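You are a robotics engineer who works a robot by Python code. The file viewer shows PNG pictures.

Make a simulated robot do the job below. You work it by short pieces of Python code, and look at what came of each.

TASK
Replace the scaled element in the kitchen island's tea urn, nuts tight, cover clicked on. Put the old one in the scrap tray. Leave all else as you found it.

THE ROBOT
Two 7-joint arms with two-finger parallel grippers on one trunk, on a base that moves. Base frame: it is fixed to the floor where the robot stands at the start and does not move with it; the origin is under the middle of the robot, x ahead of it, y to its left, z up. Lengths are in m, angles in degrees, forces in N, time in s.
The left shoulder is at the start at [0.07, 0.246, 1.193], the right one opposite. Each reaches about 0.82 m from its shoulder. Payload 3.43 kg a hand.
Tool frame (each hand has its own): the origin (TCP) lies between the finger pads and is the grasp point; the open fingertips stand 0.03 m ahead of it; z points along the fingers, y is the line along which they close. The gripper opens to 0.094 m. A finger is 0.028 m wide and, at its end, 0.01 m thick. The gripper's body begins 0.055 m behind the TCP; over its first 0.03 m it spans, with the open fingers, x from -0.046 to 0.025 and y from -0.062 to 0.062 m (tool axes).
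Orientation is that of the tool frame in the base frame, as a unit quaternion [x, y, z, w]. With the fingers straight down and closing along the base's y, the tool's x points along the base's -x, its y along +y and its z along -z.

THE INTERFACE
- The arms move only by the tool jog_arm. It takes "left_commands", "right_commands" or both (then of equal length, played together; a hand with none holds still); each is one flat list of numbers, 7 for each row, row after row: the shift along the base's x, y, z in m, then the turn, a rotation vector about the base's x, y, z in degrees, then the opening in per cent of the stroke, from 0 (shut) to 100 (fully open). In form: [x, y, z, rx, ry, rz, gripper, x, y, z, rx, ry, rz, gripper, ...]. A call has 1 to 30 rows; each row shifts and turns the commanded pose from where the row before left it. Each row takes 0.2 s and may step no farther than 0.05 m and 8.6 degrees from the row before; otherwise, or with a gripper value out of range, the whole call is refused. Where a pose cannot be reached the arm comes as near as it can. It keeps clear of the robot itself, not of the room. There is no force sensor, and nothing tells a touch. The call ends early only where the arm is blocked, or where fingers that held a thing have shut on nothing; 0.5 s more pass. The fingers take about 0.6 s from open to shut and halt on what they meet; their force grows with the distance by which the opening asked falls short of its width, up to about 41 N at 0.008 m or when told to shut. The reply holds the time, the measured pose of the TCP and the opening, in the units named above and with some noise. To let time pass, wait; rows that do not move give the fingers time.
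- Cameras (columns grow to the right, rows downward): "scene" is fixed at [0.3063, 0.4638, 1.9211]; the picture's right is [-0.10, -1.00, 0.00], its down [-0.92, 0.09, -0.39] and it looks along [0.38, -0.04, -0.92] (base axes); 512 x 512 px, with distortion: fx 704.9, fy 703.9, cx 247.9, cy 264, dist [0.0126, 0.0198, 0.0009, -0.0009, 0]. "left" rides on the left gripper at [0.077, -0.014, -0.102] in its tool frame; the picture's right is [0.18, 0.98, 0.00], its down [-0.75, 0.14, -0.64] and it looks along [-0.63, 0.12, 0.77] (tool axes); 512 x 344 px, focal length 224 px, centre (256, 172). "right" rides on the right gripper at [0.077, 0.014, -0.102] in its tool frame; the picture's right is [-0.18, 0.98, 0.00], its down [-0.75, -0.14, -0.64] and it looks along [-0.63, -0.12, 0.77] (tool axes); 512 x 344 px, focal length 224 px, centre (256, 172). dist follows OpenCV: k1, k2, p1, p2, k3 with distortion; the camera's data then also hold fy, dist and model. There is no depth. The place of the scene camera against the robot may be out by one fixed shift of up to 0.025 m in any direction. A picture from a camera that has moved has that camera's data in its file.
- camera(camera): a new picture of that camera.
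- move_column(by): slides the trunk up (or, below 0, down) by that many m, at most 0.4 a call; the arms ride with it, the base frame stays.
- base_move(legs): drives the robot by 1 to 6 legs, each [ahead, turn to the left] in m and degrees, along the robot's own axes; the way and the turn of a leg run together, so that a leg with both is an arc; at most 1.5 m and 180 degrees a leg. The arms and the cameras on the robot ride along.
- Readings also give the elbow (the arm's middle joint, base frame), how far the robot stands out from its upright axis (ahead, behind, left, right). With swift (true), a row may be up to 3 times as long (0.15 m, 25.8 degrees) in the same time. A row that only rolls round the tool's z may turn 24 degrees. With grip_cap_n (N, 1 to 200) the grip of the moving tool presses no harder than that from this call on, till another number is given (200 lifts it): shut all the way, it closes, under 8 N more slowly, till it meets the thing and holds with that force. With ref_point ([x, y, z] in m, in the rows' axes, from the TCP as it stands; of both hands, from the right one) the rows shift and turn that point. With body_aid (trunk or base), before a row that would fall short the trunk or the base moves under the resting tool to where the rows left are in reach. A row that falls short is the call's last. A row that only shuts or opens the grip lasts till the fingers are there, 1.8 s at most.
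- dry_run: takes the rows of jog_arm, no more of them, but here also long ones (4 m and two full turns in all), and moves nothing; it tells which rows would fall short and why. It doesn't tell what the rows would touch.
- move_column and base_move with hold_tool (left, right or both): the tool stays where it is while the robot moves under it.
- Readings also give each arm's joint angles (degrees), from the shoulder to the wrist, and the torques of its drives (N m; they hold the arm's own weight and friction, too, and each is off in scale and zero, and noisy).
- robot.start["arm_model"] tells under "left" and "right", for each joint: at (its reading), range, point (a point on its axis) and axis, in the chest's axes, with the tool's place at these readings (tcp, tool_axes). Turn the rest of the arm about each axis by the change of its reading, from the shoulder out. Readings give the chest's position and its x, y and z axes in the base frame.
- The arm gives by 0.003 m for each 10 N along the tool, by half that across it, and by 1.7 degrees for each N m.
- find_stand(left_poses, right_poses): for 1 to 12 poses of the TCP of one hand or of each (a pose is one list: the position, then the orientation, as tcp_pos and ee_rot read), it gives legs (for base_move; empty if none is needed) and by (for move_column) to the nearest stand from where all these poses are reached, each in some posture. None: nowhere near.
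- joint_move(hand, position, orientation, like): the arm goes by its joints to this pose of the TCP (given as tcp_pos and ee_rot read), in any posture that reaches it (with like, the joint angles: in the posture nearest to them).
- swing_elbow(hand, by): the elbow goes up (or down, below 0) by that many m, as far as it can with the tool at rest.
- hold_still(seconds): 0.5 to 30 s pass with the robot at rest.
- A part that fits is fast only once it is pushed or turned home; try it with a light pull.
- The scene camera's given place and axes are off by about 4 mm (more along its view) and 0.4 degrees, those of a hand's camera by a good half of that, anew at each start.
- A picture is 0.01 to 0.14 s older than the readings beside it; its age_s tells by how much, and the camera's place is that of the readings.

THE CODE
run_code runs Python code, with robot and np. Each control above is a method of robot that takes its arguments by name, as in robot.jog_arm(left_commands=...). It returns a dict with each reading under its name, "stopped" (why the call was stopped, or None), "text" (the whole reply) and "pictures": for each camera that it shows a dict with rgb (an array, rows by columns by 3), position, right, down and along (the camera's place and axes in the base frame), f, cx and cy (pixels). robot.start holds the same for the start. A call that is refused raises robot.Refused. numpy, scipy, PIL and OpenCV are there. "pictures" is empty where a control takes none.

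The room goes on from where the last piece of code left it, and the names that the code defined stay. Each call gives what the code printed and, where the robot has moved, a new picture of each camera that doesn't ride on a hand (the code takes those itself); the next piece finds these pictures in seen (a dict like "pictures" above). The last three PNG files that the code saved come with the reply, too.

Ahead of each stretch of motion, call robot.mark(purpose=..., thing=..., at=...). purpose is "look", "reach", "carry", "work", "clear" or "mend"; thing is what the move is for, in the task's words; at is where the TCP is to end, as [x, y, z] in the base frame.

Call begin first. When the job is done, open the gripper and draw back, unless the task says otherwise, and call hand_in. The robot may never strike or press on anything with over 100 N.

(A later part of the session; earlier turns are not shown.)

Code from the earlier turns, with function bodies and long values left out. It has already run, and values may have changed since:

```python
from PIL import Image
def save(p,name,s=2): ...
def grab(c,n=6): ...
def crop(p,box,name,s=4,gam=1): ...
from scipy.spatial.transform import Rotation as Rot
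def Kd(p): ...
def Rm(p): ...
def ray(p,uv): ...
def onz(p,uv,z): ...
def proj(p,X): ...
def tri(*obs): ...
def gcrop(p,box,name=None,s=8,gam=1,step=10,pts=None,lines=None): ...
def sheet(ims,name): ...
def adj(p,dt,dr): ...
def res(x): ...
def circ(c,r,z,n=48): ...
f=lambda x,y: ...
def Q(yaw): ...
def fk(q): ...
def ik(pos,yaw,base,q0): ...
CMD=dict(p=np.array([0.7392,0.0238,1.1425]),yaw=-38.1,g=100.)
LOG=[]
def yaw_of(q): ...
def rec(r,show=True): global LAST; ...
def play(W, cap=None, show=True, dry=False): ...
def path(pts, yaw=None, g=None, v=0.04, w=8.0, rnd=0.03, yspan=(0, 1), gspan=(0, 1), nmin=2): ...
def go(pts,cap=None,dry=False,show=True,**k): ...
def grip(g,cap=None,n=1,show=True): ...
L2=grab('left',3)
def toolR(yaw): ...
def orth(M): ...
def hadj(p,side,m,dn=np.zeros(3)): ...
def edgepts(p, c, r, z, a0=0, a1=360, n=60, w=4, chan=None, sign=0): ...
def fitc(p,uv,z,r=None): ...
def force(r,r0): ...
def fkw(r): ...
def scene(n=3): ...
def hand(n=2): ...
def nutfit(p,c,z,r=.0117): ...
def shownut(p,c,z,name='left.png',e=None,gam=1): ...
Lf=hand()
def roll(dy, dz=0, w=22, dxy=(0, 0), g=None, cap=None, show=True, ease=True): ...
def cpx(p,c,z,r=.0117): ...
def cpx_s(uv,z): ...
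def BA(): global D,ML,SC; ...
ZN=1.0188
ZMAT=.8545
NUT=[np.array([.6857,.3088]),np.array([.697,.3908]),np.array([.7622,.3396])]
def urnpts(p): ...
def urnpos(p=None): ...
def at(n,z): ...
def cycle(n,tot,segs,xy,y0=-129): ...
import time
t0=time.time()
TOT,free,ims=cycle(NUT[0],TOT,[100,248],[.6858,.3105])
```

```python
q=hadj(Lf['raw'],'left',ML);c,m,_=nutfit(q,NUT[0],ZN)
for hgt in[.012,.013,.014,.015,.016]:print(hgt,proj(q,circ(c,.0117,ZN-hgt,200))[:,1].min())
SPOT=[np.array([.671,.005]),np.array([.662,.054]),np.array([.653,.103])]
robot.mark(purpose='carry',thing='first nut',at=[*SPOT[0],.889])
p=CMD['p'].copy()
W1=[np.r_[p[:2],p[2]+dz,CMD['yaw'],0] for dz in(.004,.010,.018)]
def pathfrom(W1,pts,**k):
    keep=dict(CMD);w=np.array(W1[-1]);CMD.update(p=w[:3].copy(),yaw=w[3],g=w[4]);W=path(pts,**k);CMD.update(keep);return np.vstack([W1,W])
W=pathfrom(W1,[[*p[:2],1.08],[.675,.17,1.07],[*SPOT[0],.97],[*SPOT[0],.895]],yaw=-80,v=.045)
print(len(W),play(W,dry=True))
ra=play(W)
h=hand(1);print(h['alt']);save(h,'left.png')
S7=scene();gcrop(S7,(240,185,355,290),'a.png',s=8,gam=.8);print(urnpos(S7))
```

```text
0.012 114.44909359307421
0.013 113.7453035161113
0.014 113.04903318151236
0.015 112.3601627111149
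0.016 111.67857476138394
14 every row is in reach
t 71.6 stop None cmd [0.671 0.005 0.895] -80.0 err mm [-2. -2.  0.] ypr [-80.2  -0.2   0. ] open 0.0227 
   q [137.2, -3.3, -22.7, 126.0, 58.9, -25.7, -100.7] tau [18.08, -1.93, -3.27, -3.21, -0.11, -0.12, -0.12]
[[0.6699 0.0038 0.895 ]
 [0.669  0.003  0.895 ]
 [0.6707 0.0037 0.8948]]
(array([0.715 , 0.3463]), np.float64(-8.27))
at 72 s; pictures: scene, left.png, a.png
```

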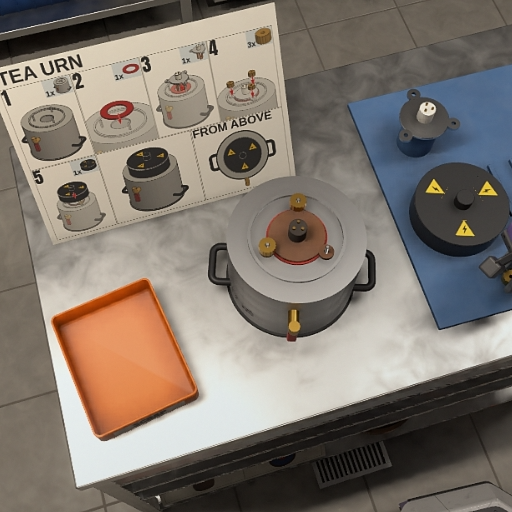

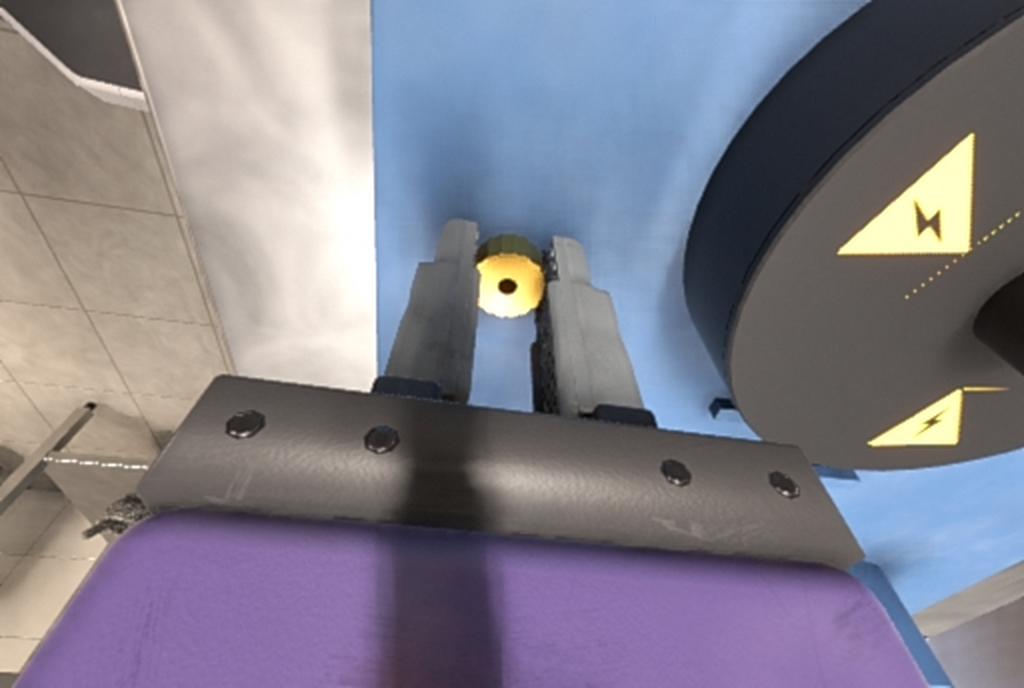

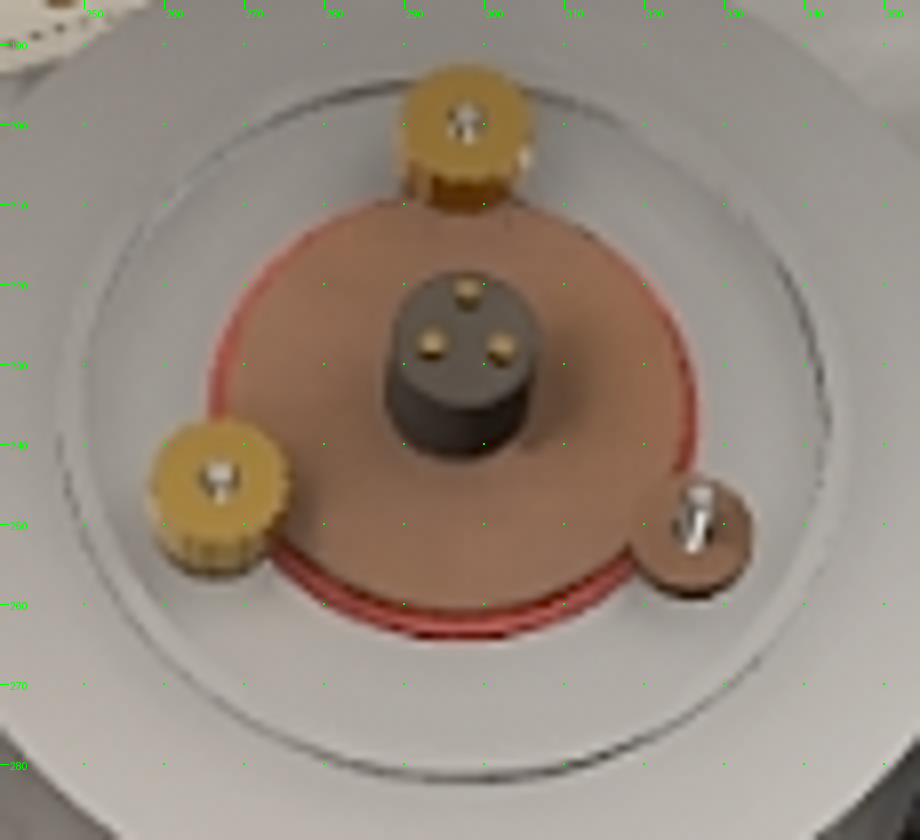

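```python
SET=[]
def setdown(i,ra):
    rb=play([[*SPOT[i],.889,CMD['yaw'],0],[*SPOT[i],.886,CMD['yaw'],0]]);print('touch',force(rb,ra),fkw(rb)[0])
    SET.append(dict(cmd=CMD['p'].copy(),yaw=CMD['yaw'],fk=fkw(rb)[0]))
    robot.mark(purpose='clear',thing=['first','second','third'][i]+' nut',at=[*SPOT[i],.92])
    grip(38,show=False);h=hand(1);c,m,_=nutfit(h,h['tcp'],ZMAT+.012);SET[-1]['c']=c;print('nut lies at',c,m);return h
h0=setdown(0,ra)
BIAS=np.array([-.0007,-.0016,0.])
robot.mark(purpose='reach',thing='second nut',at=[*NUT[1],1.039])
n=NUT[1]+[-.0004,0]
W=path([[*SPOT[0],.98],[.678,.17,1.09],at(n,1.09),at(n,1.058)],yaw=-115,g=35,v=.045,yspan=(.1,.9))
print(len(W),play(W,dry=True));play(W)
h=hand();c,m,_=nutfit(h,NUT[1],ZN);print(h['alt'],c,m,h['R'].T@(np.r_[c,ZN]-h['tcp'])*1000)
sheet([shownut(h0,SET[0]['c'],ZMAT+.012,None),shownut(h,c,ZN,None)],'a.png')
```

```text
t 72.3 stop None cmd [0.671 0.005 0.886] -80.0 err mm [-1.4 -1.2  5. ] ypr [-80.2  -0.3   0. ] open 0.0227 
   q [136.3, -2.3, -22.3, 125.5, 58.9, -24.6, -101.4] tau [13.66, -2.23, -1.6, -2.07, -0.09, -0.37, 0.04]
touch [ -0.6  -1.2 -13. ] [0.6704 0.004  0.8891]
nut lies at [0.671  0.0009] 0.59
14 every row is in reach
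t 76.3 stop None cmd [0.6973 0.3924 1.058 ] -115.0 err mm [-0.7 -1.1  1.4] ypr [-114.8   -0.1   -0.2] open 0.0327 
   q [159.4, 25.7, -81.1, 99.8, 38.0, -63.1, -154.0] tau [5.13, -15.2, -2.94, -7.95, -0.12, 0.1, -0.12]
[[0.6963 0.3911 1.0582]
 [0.6966 0.3913 1.0594]
 [0.6969 0.3924 1.0595]] [0.6969 0.3906] 0.28 [-0.3626  0.5621 39.9003]
at 76 s; pictures: scene, a.png
```

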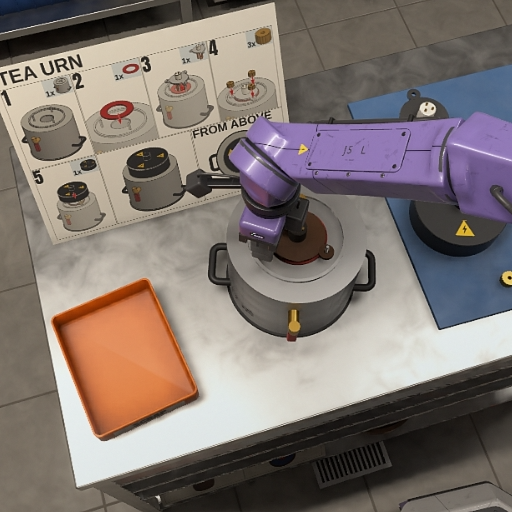

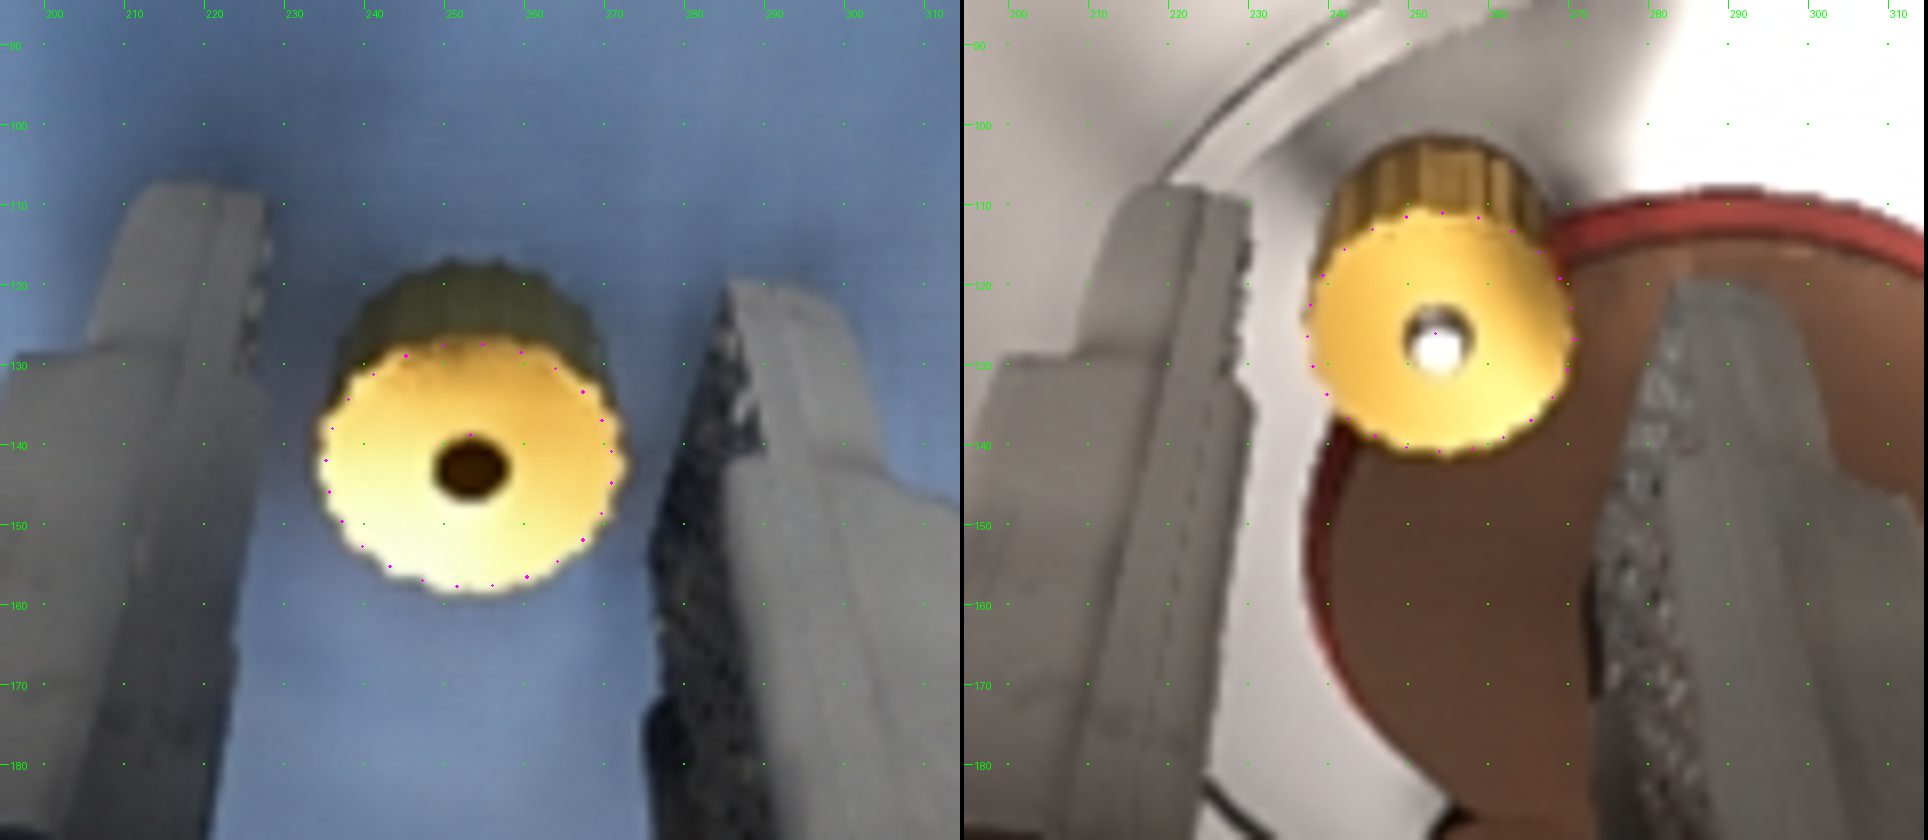

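```python
print(h0['alt'],LOG[-2]['r']['left_joint torques'])
def descend(n,h,z=1.0398,yaw=None):
    c,m,_=nutfit(h,n,ZN);d=np.r_[c-h['tcp'][:2],z-h['tcp'][2]]
    go([CMD['p']+d],v=.012,yaw=yaw);h=hand(1);c,m,_=nutfit(h,c,ZN);off=h['R'].T@(np.r_[c,ZN]-h['tcp']);print('tcp',h['tcp'],'nut',c,m,'in tool',(off*1000).round(1))
    return h,c,np.r_[(h['R']@np.r_[off[:2],0])[:2],0]
h,c,d=descend(NUT[1],h,yaw=-121)
assert np.abs(d).max()<.002
robot.mark(purpose='work',thing='second nut',at=[*NUT[1],1.044])
play([np.r_[CMD['p']+d,CMD['yaw'],0]]);ha=hand(1);print(ha['tcp'])
W=path([CMD['p']+[0,0,.001]],yaw=219,w=23.5);print(play(W,dry=True));play(W);TOT=340
hb=hand(1);print(hb['tcp'],urnpos())
sheet([gcrop(q,(220,100,290,165),s=7,gam=.8) for q in(h,ha,hb)],'a.png')
```

```text
[[0.6704 0.0043 0.8891]
 [0.6696 0.0037 0.8906]
 [0.6684 0.0043 0.8905]] [13.07, -1.12, -1.65, -2.29, -0.06, -0.05, -0.06]
t 77.3 stop None cmd [0.6977 0.3916 1.0391] -121.0 err mm [-2.  -0.5  0.7] ypr [-121.    -0.    -0.3] open 0.0327 
   q [160.2, 27.8, -79.8, 100.3, 35.5, -59.5, -160.3] tau [6.18, -15.68, -2.72, -8.03, -0.15, 0.14, -0.12]
tcp [0.6966 0.3909 1.0399] nut [0.6971 0.3907] 0.14 in tool [ 0.1  0.5 21.1]
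t 77.9 stop None cmd [0.6982 0.3915 1.0391] -121.0 err mm [-2.2 -0.   0.5] ypr [-121.    -0.1   -0.2] open 0.0228 
   q [160.2, 27.9, -79.8, 100.3, 35.5, -59.4, -160.3] tau [5.7, -15.72, -2.4, -7.89, -0.07, -0.23, -0.08]
[0.6967 0.3911 1.0394]
every row is in reach
t 81.9 stop None cmd [0.6982 0.3915 1.0401] 219.0 err mm [-1.1 -0.1 -0.7] ypr [-140.8   -0.    -0.1] open 0.0227 
   q [125.5, 23.8, -87.4, 100.4, 82.7, -81.4, 163.0] tau [11.52, -10.66, -7.57, -5.37, 0.09, -0.85, 0.03]
[0.697  0.3906 1.041 ] (array([0.715 , 0.3464]), np.float64(-8.26))
at 82 s; pictures: scene, a.png
```

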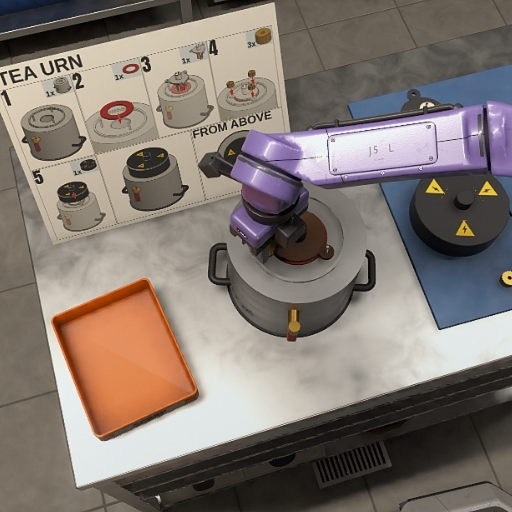

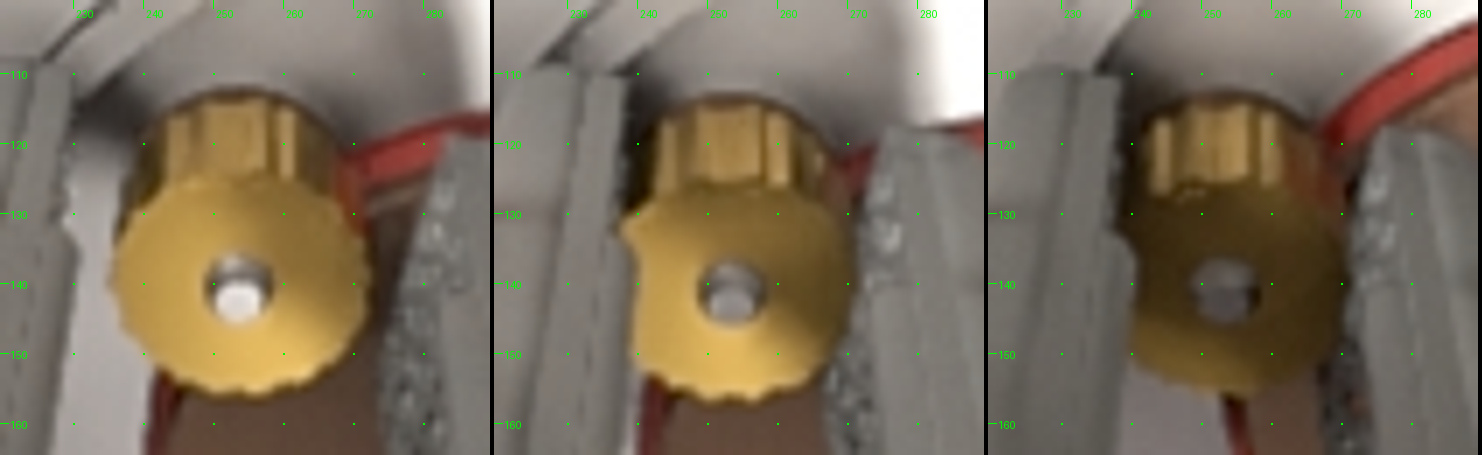

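```python
def stroke(dy,dz0=0,dz1=None,dxy=(0,0),show=True,cap=None):
    # open, wind back by dy, shut, turn by dy: one flowing call
    p=CMD['p'].copy();y=CMD['yaw'];p1=p+[dxy[0],dxy[1],dz0];dz1=dy/360*.001 if dz1 is None else dz1
    W=pathfrom([np.r_[p,y,33]],[p1],yaw=y-dy,w=23.6)
    W=pathfrom(np.vstack([W,np.r_[p1,y-dy,0]]),[p1+[0,0,dz1]],yaw=y,w=23.6)
    r=play(W,show=show,cap=cap);h=hand(1);print('  tcp',h['tcp'],'lag',round((CMD['p'][2]-h['tcp'][2])*1000,1));return h
def unscrew_rest(n):
    hs=[]
    for k in range(4):
        h=stroke(285,dz0=.0012 if k==3 else .0002,dz1=.0035 if k==3 else None);hs.append(h)
        assert LAST['left_opening']>.02 and np.linalg.norm(h['tcp'][:2]-n)<.0025
    sheet([gcrop(q,(230,105,280,160),s=7,gam=.7) for q in hs],'a.png');print(urnpos());return hs
hs=unscrew_rest(NUT[1])
```

```text
t 89.3 stop None cmd [0.6982 0.3915 1.0411] 219.0 err mm [-1.4  0.1  1.3] ypr [-140.6    0.1   -0. ] open 0.0228 
   q [125.0, 23.8, -87.6, 100.2, 83.2, -82.1, 163.3] tau [10.47, -10.85, -7.85, -5.89, 0.28, -0.01, -0.01]
  tcp [0.697  0.3909 1.0426] lag -1.5
t 96.7 stop None cmd [0.6982 0.3915 1.0421] 219.0 err mm [-1.4  0.1  0.1] ypr [-140.7    0.2   -0.2] open 0.0228 
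   q [124.4, 23.8, -87.8, 100.3, 84.0, -82.7, 163.1] tau [10.93, -12.29, -9.34, -7.09, 0.45, -0.11, -0.02]
  tcp [0.6963 0.3909 1.0423] lag -0.3
t 104.1 stop None cmd [0.6982 0.3915 1.0431] 219.0 err mm [-1.7 -0.8  1.2] ypr [-140.8    0.2    0.2] open 0.0228 
   q [124.8, 23.6, -88.0, 100.3, 83.5, -82.5, 163.2] tau [10.12, -10.03, -7.47, -4.3, -0.04, -0.4, -0.02]
  tcp [0.6965 0.391  1.0449] lag -1.8
t 111.5 stop None cmd [0.6982 0.3915 1.0478] 219.0 err mm [-2.  -0.6  0.4] ypr [-140.8    0.3    0.1] open 0.0227 
   q [125.0, 23.3, -88.4, 100.2, 83.3, -83.3, 163.8] tau [11.32, -11.35, -8.42, -5.73, 0.32, 0.02, 0.0]
  tcp [0.6962 0.3903 1.049 ] lag -1.2
(array([0.7147, 0.3464]), np.float64(-8.1))
at 111 s; pictures: scene, a.png
```

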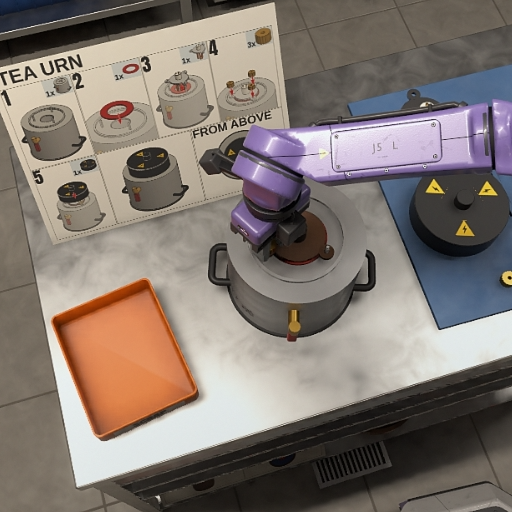

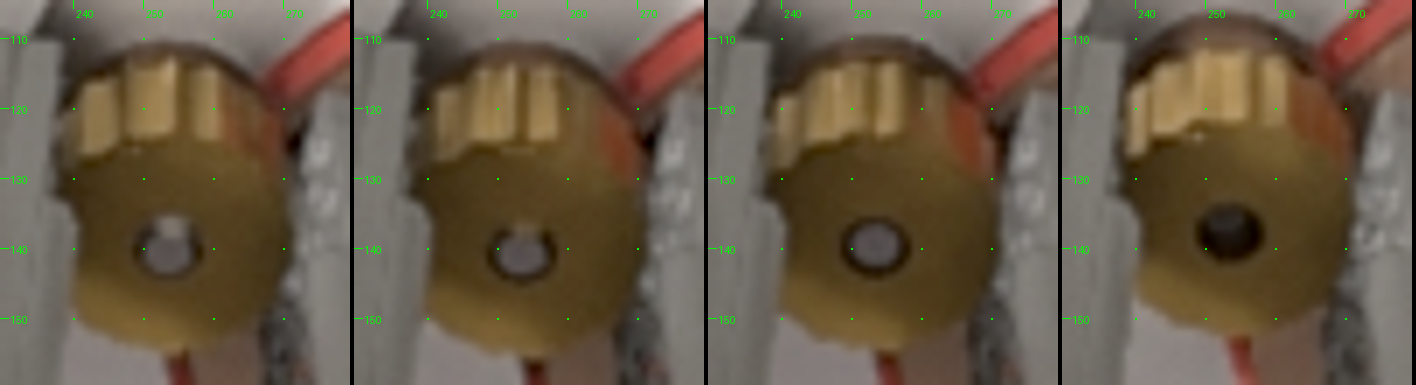

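```python
def nut_to_mat(i,yaw,z):
    robot.mark(purpose='carry',thing=['first','second','third'][i]+' nut',at=[*SPOT[i],z])
    p=CMD['p'].copy()
    W1=[np.r_[p[:2],p[2]+dz,CMD['yaw'],0] for dz in(.004,.010,.018)]
    W=pathfrom(W1,[[*p[:2],1.092],[.675,.18,1.085],[*SPOT[i],.98],[*SPOT[i],z+.006]],yaw=yaw,v=.045,w=20)
    W=np.vstack([W,[*SPOT[i],z+.002,yaw,0],[*SPOT[i],z,yaw,0]])
    t=play(W,dry=True);assert t=='every row is in reach',t
    rb=play(W);h=hand(1);print(h['alt'])
    return rb,h
def let_go(i,rb):
    SET.append(dict(cmd=CMD['p'].copy(),yaw=CMD['yaw'],fk=fkw(rb)[0]))
    robot.mark(purpose='clear',thing=['first','second','third'][i]+' nut',at=[*SPOT[i],.92])
    r=grip(38);h=hand(1);c,m,_=nutfit(h,h['tcp'],.8695);SET[-1]['c']=c;print('nut lies at',c,m,force(r,rb));return h
rb,h1=nut_to_mat(1,40,.8932)
assert h1['tcp'][2]<.897
h0=let_go(1,rb)
robot.mark(purpose='reach',thing='third nut',at=[*NUT[2],1.04])
n=NUT[2]+[-.0004,0];BIAS=np.array([-.0012,-.0013,.0003])
W=path([[*SPOT[1],.98],[.70,.18,1.09],at(n,1.09),at(n,1.058)],yaw=-122,g=35,v=.045,w=20,yspan=(.08,.92))
print(len(W),play(W,dry=True));play(W)
h=hand();c,m,_=nutfit(h,NUT[2],ZN);print(h['alt'],c,m,h['R'].T@(np.r_[c,ZN]-h['tcp'])*1000)
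sheet([gcrop(q,(215,95,295,170),s=7) for q in(h1,h0)]+[shownut(h,c,ZN,None)],'a.png')
```

```text
Traceback (most recent call last):
  File "code37", line 15, in <module>
    rb,h1=nut_to_mat(1,40,.8932)
          ~~~~~~~~~~^^^^^^^^^^^^
  File "code37", line 9, in nut_to_mat
    rb=play(W);h=hand(1);print(h['alt'])
  File "code10", line 20, in play
    r=robot.jog_arm(left_commands=sum(rows[i:i+30],[]),**kw)
Refused: row 5 steps farther than a row can; nothing moved
at 111 s; pictures: scene
```

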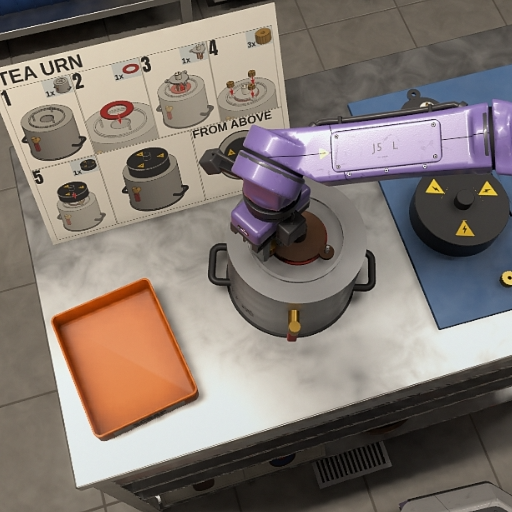

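```python
def nut_to_mat(i,yaw,z):
    robot.mark(purpose='carry',thing=['first','second','third'][i]+' nut',at=[*SPOT[i],z])
    p=CMD['p'].copy()
    W1=[np.r_[p[:2],p[2]+dz,CMD['yaw'],0] for dz in(.004,.010,.018)]
    W=pathfrom(W1,[[*p[:2],1.092],[.675,.18,1.085],[*SPOT[i],.98],[*SPOT[i],z+.002]],yaw=yaw,v=.045,w=8.5)
    W=np.vstack([W,[*SPOT[i],z,yaw,0]])
    t=play(W,dry=True);assert t=='every row is in reach',t
    rb=play(W);h=hand(1);print(len(W),h['alt'])
    return rb,h
rb,h1=nut_to_mat(1,48,.8932)
assert h1['tcp'][2]<.897
h0=let_go(1,rb)
robot.mark(purpose='reach',thing='third nut',at=[*NUT[2],1.04])
n=NUT[2]+[-.0004,0];BIAS=np.array([-.0012,-.0013,.0003])
W=path([[*SPOT[1],.98],[.70,.18,1.09],at(n,1.09),at(n,1.058)],yaw=-122,g=35,v=.045,w=8.5,yspan=(.02,1))
print(len(W),play(W,dry=True));play(W)
h=hand();c,m,_=nutfit(h,NUT[2],ZN);print(h['alt'],c,m,h['R'].T@(np.r_[c,ZN]-h['tcp'])*1000)
sheet([gcrop(q,(215,95,295,170),s=7) for q in(h1,h0)]+[shownut(h,c,ZN,None)],'a.png')
```

```text
t 117.6 stop None cmd [0.662  0.054  0.8932] 48.0 err mm [-2.4 -1.2  0.9] ypr [48.1 -0.1  0. ] open 0.0227 
   q [142.9, 10.6, -25.9, 130.0, 35.7, -16.5, 32.7] tau [15.48, -4.46, -0.75, -2.89, -0.13, 0.03, -0.14]
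26 [[0.6603 0.0534 0.8945]
 [0.6596 0.0528 0.8941]
 [0.6604 0.0534 0.8941]]
t 118.1 stop None cmd [0.662  0.054  0.8932] 48.0 err mm [-2.3 -1.2  0.6] ypr [48.1 -0.1  0. ] open 0.0357 
   q [142.9, 10.7, -25.9, 130.0, 35.7, -16.4, 32.6] tau [15.74, -4.7, -1.02, -3.17, -0.05, 0.0, -0.1]
nut lies at [0.6601 0.0537] 0.13 [0.1 0.2 1.6]
23 every row is in reach
t 123.3 stop None cmd [0.763  0.3409 1.0577] -122.0 err mm [-1.  -0.7  0.9] ypr [-121.8    0.1   -0.2] open 0.0327 
   q [158.1, 26.5, -68.7, 93.9, 31.6, -64.4, -145.3] tau [9.57, -15.09, -2.26, -8.59, -0.08, -0.09, -0.14]
[[0.762  0.3384 1.059 ]
 [0.762  0.3402 1.0586]
 [0.762  0.3402 1.0581]] [0.7621 0.3403] 0.15 [ 1.1992 -0.5737 39.9223]
at 123 s; pictures: scene
```

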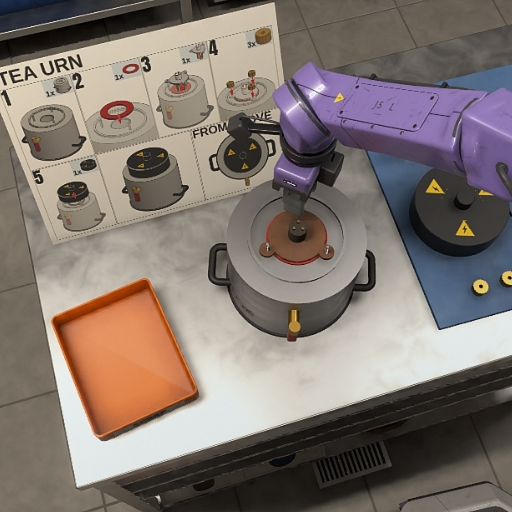

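View /workdir/runs/start0/a.png

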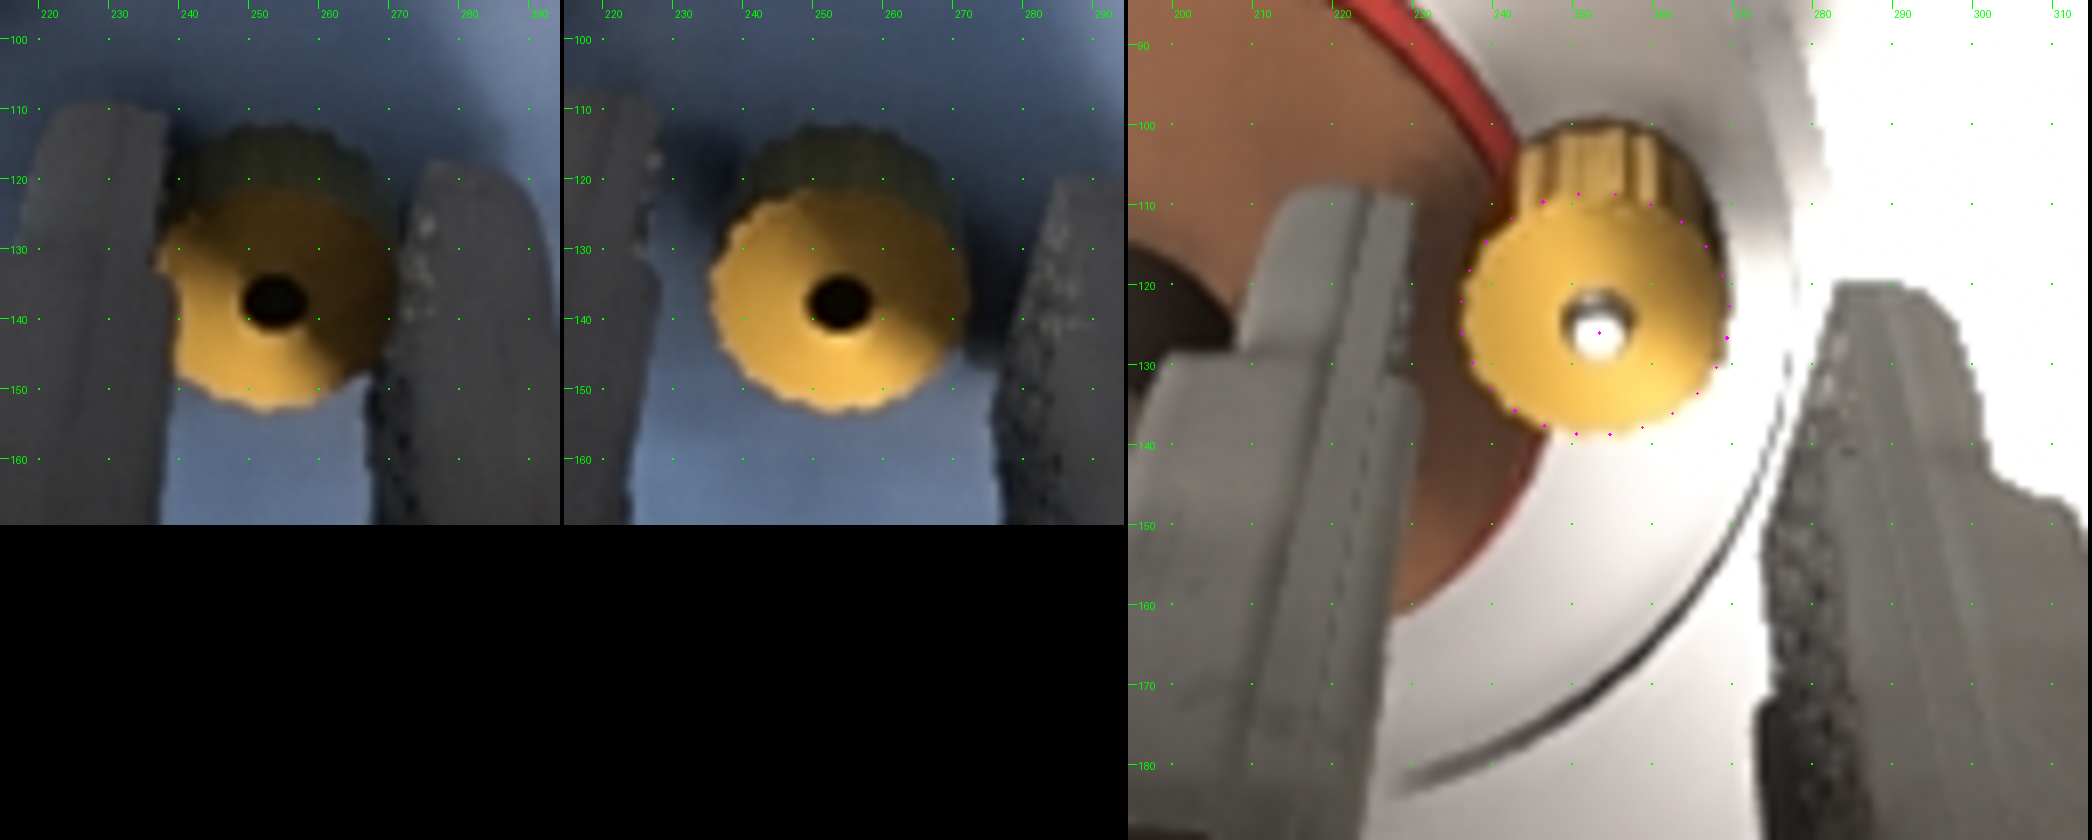

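```python
h,c,d=descend(NUT[2],h,yaw=-132)
assert np.abs(d).max()<.002
robot.mark(purpose='work',thing='third nut',at=[*NUT[2],1.044])
p=CMD['p']+d
W=pathfrom([np.r_[p,CMD['yaw'],33],np.r_[p,CMD['yaw'],0]],[p+[0,0,.001]],yaw=208,w=23.5)
t=play(W,dry=True);assert t=='every row is in reach',t
play(W);hb=hand(1);print(hb['tcp'],urnpos())
hs=unscrew_rest(NUT[2])
```

```text
t 124.4 stop None cmd [0.7631 0.3421 1.0388] -132.0 err mm [-0.9 -0.5  0.6] ypr [-131.8    0.3   -0.2] open 0.0327 
   q [158.3, 29.1, -67.6, 93.8, 29.1, -61.6, -155.0] tau [9.17, -16.32, -1.85, -7.92, -0.1, 0.14, -0.08]
tcp [0.7624 0.3411 1.04  ] nut [0.7621 0.3399] 0.24 in tool [-1.   0.5 21.3]
t 129.0 stop None cmd [0.7628 0.3409 1.0398] 208.0 err mm [-0.1  0.1  1.1] ypr [-151.9   -0.1    0.1] open 0.0218 
   q [123.3, 19.2, -80.7, 94.3, 81.7, -82.1, 164.7] tau [13.33, -8.09, -8.33, -3.87, -0.34, -0.27, 0.01]
[0.7625 0.3403 1.0412] (array([0.7148, 0.3464]), np.float64(-8.06))
t 136.4 stop None cmd [0.7628 0.3409 1.0408] 208.0 err mm [-1.8 -1.4  0.6] ypr [-152.    -0.1    0.1] open 0.022 
   q [123.7, 19.1, -80.7, 94.4, 81.3, -82.0, 164.7] tau [14.44, -10.28, -9.47, -6.39, 0.14, 0.4, -0.01]
  tcp [0.762  0.3396 1.0422] lag -1.4
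t 143.8 stop None cmd [0.7628 0.3409 1.0418] 208.0 err mm [-2.  -0.8  1.1] ypr [-151.9    0.2    0.2] open 0.0222 
   q [122.6, 18.8, -81.3, 94.4, 82.7, -83.3, 165.1] tau [13.36, -9.45, -8.17, -6.04, 0.16, -0.45, -0.02]
  tcp [0.7616 0.3393 1.0437] lag -2.0
t 151.0 stop None cmd [0.7628 0.3409 1.0427] 208.0 err mm [-1.  -0.8  1.1] ypr [-151.9    0.2    0.2] open 0.0223 
   q [122.6, 18.8, -81.3, 94.2, 82.7, -83.4, 165.3] tau [13.39, -9.84, -7.72, -5.35, 0.19, -0.23, 0.01]
  tcp [0.7623 0.3393 1.0443] lag -1.6
t 158.4 stop None cmd [0.7628 0.3409 1.0474] 208.0 err mm [-0.1 -0.6  1.7] ypr [-152.     0.3    0.1] open 0.0225 
   q [123.5, 18.9, -81.7, 93.8, 81.9, -83.9, 165.8] tau [12.89, -8.34, -8.87, -5.38, -0.06, 0.09, -0.04]
  tcp [0.7625 0.3402 1.0496] lag -2.2
(array([0.7148, 0.3463]), np.float64(-8.13))
at 158 s; pictures: scene, a.png
```

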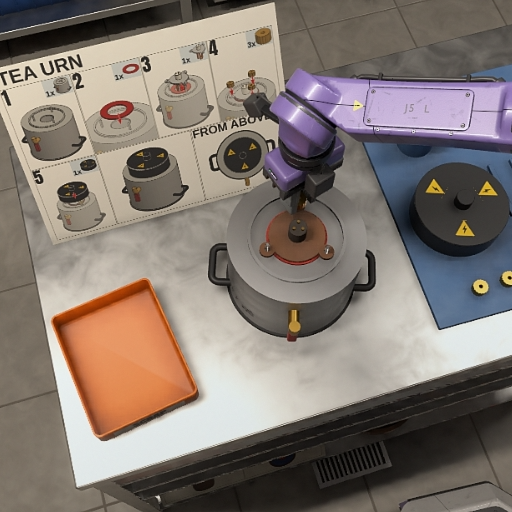

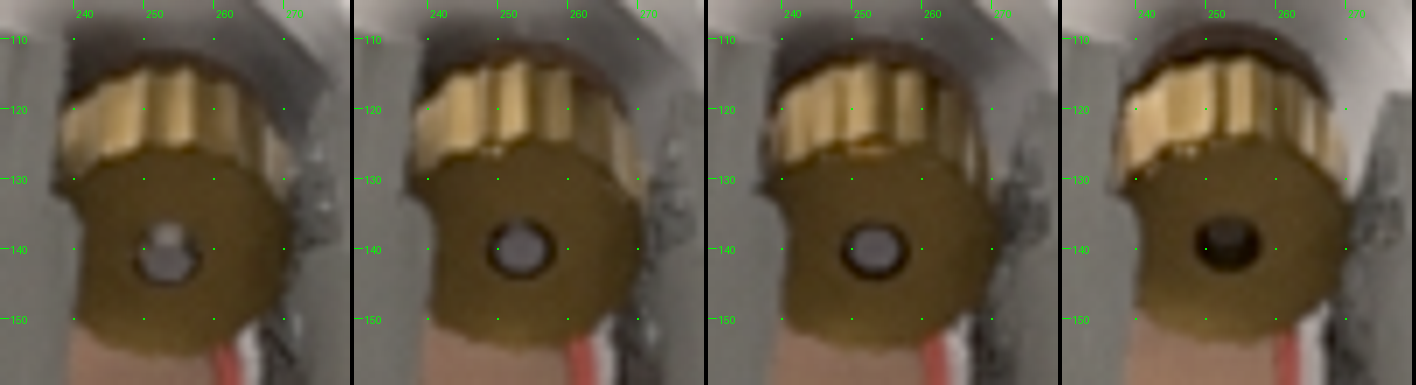

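```python
rb,h1=nut_to_mat(2,105,.8922)
assert h1['tcp'][2]<.897
h0=let_go(2,rb)
S8=scene(4);print(urnpos(S8))
sheet([gcrop(q,(215,95,295,170),s=6) for q in(h1,h0)]+[gcrop(S8,(240,185,355,290),s=6,gam=.8)],'a.png')
gcrop(S8,(40,265,215,450),'b.png',s=5)
crop(L2,(380,160,512,290),'c.png',6)
for uv in [(51,318),(147,276),(200,396),(99,440)]:print(onz(S8,uv,.891))
```

```text
t 162.9 stop None cmd [0.653  0.103  0.8922] 105.0 err mm [ 1.1 -0.9  2.1] ypr [105.1   0.    0.2] open 0.0225 
   q [142.6, 11.8, -34.4, 132.0, 53.5, -18.6, 65.9] tau [14.37, -5.46, -1.58, -2.49, -0.12, 0.02, -0.12]
18 [[0.6532 0.1014 0.8948]
 [0.6541 0.1021 0.8943]
 [0.6542 0.1015 0.8947]]
t 163.5 stop None cmd [0.653  0.103  0.8922] 105.0 err mm [ 0.2 -1.5  1.1] ypr [105.1   0.    0.2] open 0.0354 
   q [142.6, 12.2, -34.3, 132.1, 53.4, -18.1, 65.6] tau [13.6, -5.5, -1.92, -2.69, -0.05, 0.06, -0.1]
nut lies at [0.6526 0.1033] 0.56 [ 0.5  0.7 -1.8]
(array([0.7147, 0.3463]), np.float64(-8.12))
[0.6645 0.7185 0.891 ]
[0.7189 0.5718 0.891 ]
[0.5243 0.5033 0.891 ]
[0.476  0.6493 0.891 ]
at 164 s; pictures: scene, a.png, b.png, c.png
```

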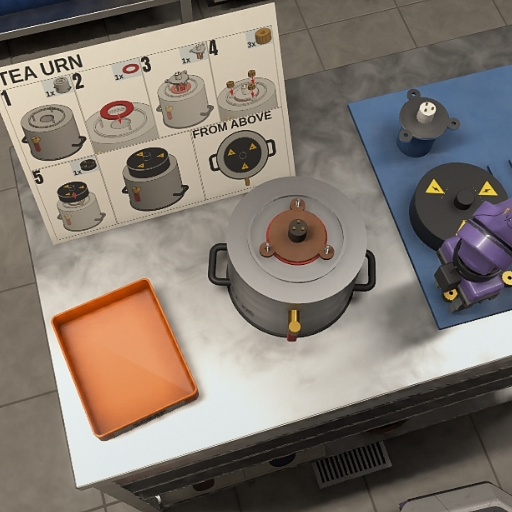

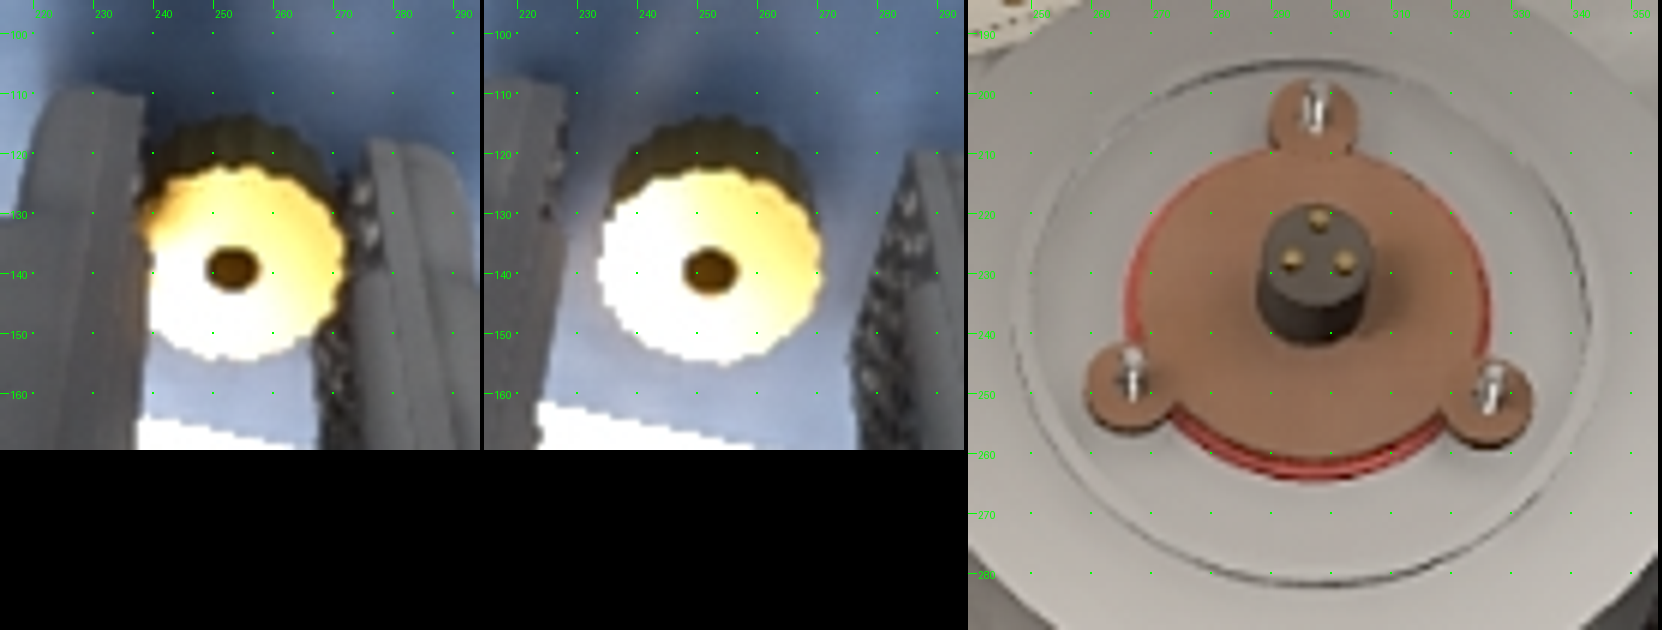

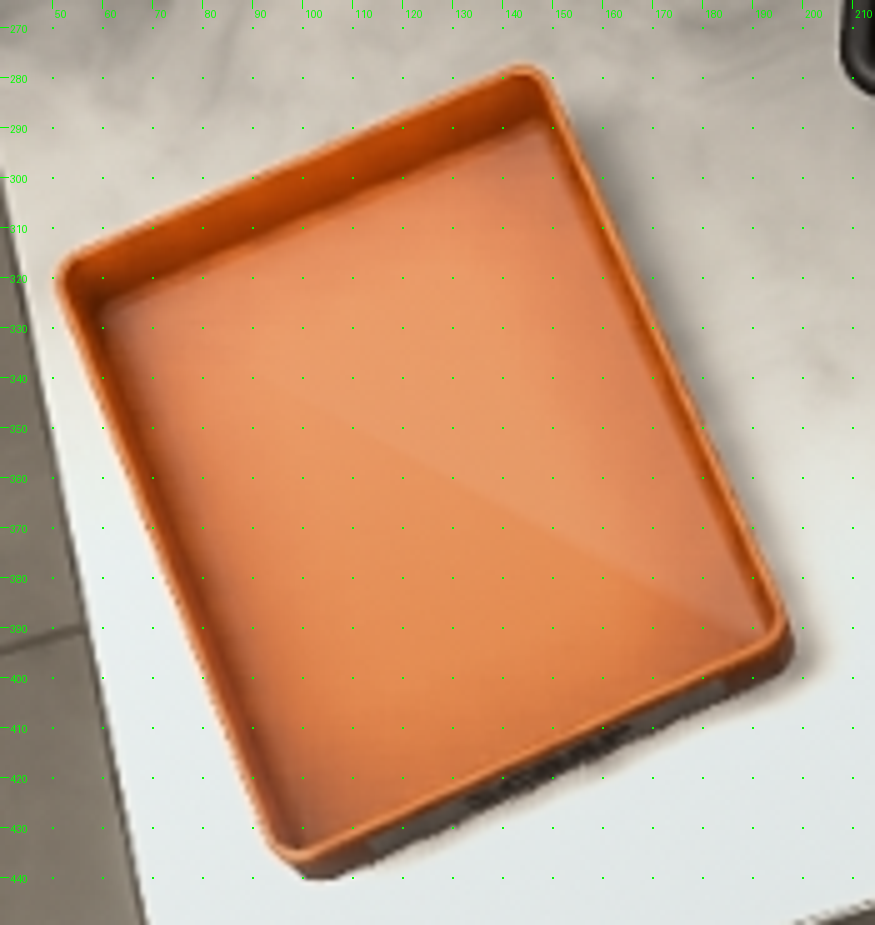

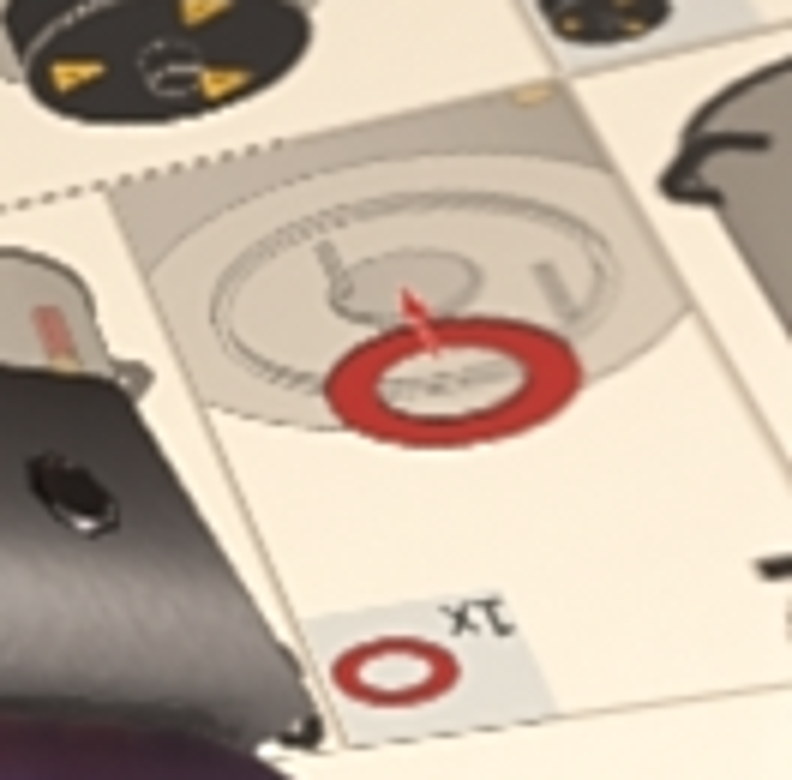

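```python
CMD['tilt']=0.
Adir=np.array([np.cos(np.radians(52)),np.sin(np.radians(52)),0]);Bdir=np.cross([0,0,1],Adir)
def ori(yaw,tilt):return Rot.from_rotvec(Bdir*np.radians(tilt))*Rot.from_quat(Q(yaw))
def play(W,cap=None,show=True,dry=False):
    W=np.array(W,float)
    if W.shape[1]==5:W=np.c_[W,np.full(len(W),CMD['tilt'])]
    pp=CMD['p'];po=ori(CMD['yaw'],CMD['tilt']);rows=[]
    for w in W:
        o=ori(w[3],w[5]);rv=np.degrees((o*po.inv()).as_rotvec());d=w[:3]-pp;pp=w[:3];po=o
        rows.append([float(round(x,7)) for x in (*d,*rv,w[4])])
    if dry: return robot.dry_run(left_commands=sum(rows[:30],[]))['text']
    for i in range(0,len(rows),30):
        kw=dict(grip_cap_n=cap) if cap else {}
        r=robot.jog_arm(left_commands=sum(rows[i:i+30],[]),**kw)
        w=W[min(i+29,len(W)-1)];CMD.update(p=w[:3].copy(),yaw=w[3],g=w[4],tilt=w[5])
        rec(r,show)
        if r['stopped']:print(r['text']);raise RuntimeError('stopped')
    return r
def addtilt(W,t1,span=(0,1)):
    s=np.cumsum(np.linalg.norm(np.diff(np.vstack([CMD['p'],W[:,:3]]),axis=0),axis=1));s/=s[-1]
    return np.c_[W,CMD['tilt']+(t1-CMD['tilt'])*np.clip((s-span[0])/(span[1]-span[0]),0,1)]
U=np.array([.7146,.3465]);G=U+.012*Adir[:2]
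W=addtilt(path([[*SPOT[2],.98],[.675,.18,1.10],at(G,1.10),at(G,1.068)],yaw=52,g=42,v=.04,w=6,yspan=(.1,.95),gspan=(.3,.8)),28,(.3,.95))
TR=np.array([.596,.611])
print(len(W),play(np.vstack([W,[*at(G,1.044),52,42,28],[*at(G,1.16),52,0,28],[.6,.56,1.13,52,0,0],[.57,.575,1.0,52,0,-38],[.57,.575,.92,52,0,-38]]),dry=True))
robot.mark(purpose='reach',thing='old scaled element',at=[*G,1.044])
play(W)
h=hand();e=edgepts(h,U,.013,1.029,n=40,w=4);print(h['alt'],fitc(h,e,1.029),fitc(h,edgepts(h,U,.041,1.005,n=80,w=3),1.005))
gcrop(h,(100,0,420,230),'left.png',s=4,step=50,pts=np.vstack([proj(h,circ(U,r,z)) for r,z in [(.013,1.029),(.041,1.005)]]+[proj(h,circ(n,.002,1.0218,8)) for n in NUT]))
```

```text
13 every row is in reach
t 166.7 stop None cmd [0.7232 0.3573 1.0677] 52.0 err mm [-0.6 -1.6  1.8] ypr [ 55.6  16.8 -22.8] open 0.0386 
   q [153.7, 40.1, -74.5, 75.1, 54.7, -108.8, 38.2] tau [7.78, -18.64, -2.57, -7.75, 0.01, -0.35, -0.1]
[[0.7234 0.3553 1.0697]
 [0.7226 0.3557 1.0695]
 [0.7233 0.3554 1.0702]] (array([0.7137, 0.3462, 0.013 ]), np.float64(0.1)) (array([0.7141, 0.3457, 0.0419]), np.float64(0.21))
at 167 s; pictures: scene, left.png
```

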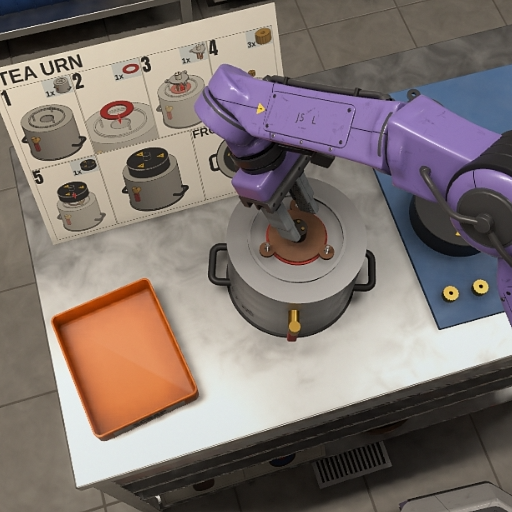

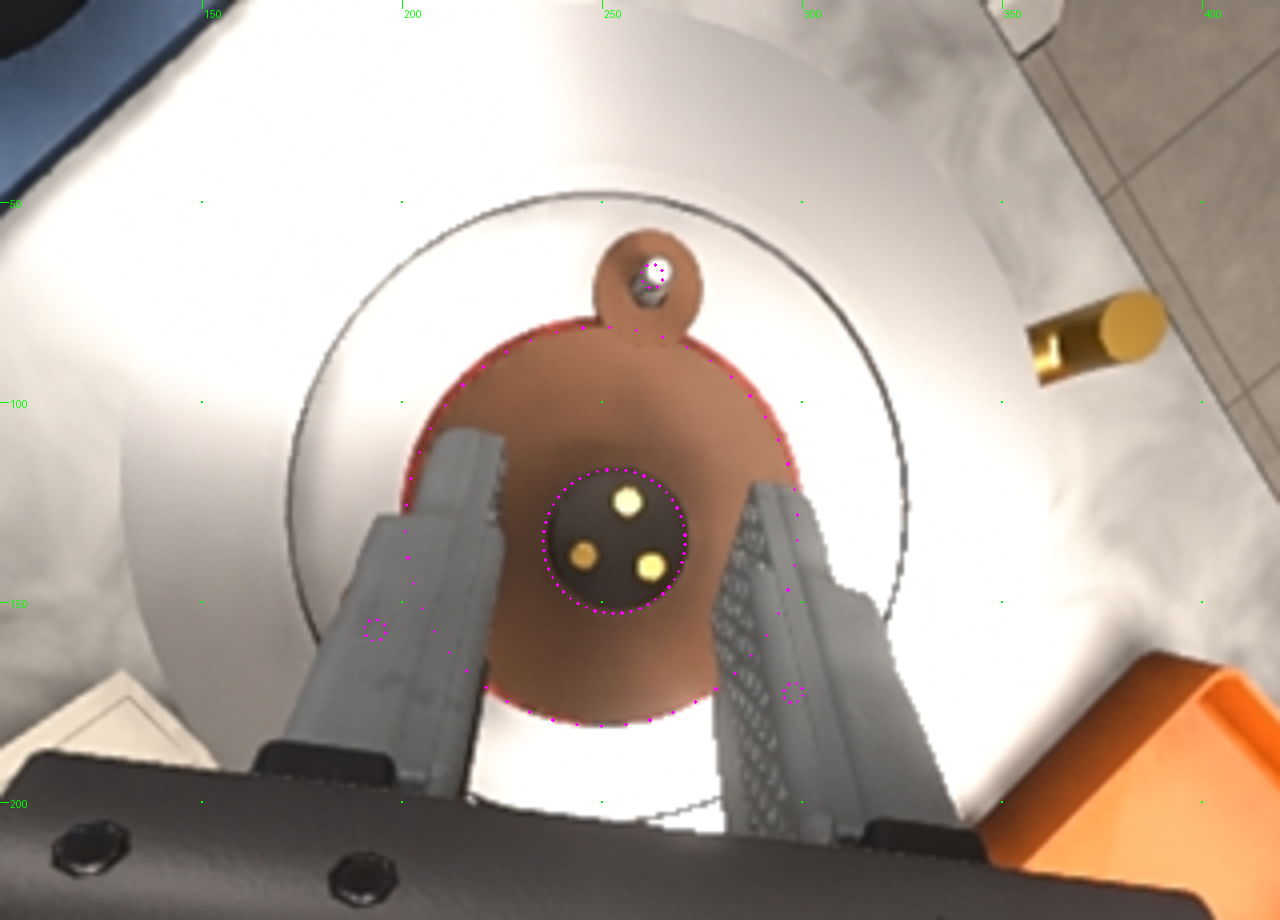

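```python
p=CMD['p']+np.r_[np.array([.7138,.3461])+.012*Adir[:2]-h['tcp'][:2],1.0448-h['tcp'][2]]
ra=go([p],v=.014,g=39);rb=grip(0);ha=hand(1);print(ha['tcp'],force(rb,ra))
robot.mark(purpose='work',thing='old scaled element',at=[*G,1.07])
rc=go([p+[0,0,.024]],v=.007);hb=hand(1);print(hb['tcp'],force(rc,ra))
S9=scene();print(urnpos(S9))
sheet([gcrop(q,(170,20,340,200),s=3,step=50) for q in(ha,hb)]+[gcrop(S9,(240,175,355,290),s=6,gam=.8)],'a.png')
```

```text
t 167.9 stop None cmd [0.7211 0.3574 1.0427] 52.0 err mm [ 1.  -1.6  2.1] ypr [ 55.5  16.7 -22.8] open 0.0358 
   q [152.2, 41.8, -73.5, 76.2, 53.4, -104.7, 35.3] tau [7.53, -18.44, -2.5, -7.84, -0.03, -0.37, -0.12]
t 168.5 stop None cmd [0.7211 0.3574 1.0427] 52.0 err mm [ 1.4 -1.7  1.8] ypr [ 55.5  16.7 -22.8] open 0.0253 
   q [152.2, 41.7, -73.4, 76.3, 53.4, -104.6, 35.3] tau [6.98, -17.81, -2.16, -7.38, 0.06, -0.68, -0.11]
[0.7216 0.3549 1.0454] [-1.3 -1.8 -0.4]
t 170.8 stop None cmd [0.7211 0.3574 1.0667] 52.0 err mm [ 0.7 -0.6  2.1] ypr [ 55.5  16.7 -22.8] open 0.0253 
   q [154.2, 39.8, -74.7, 75.8, 54.2, -108.2, 37.8] tau [8.17, -20.35, -2.45, -8.56, 0.06, -0.88, -0.02]
[0.7217 0.3555 1.0694] [-0.9 -1.6  5.3]
(array([0.7147, 0.3463]), np.float64(-8.11))
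at 171 s; pictures: scene, a.png
```

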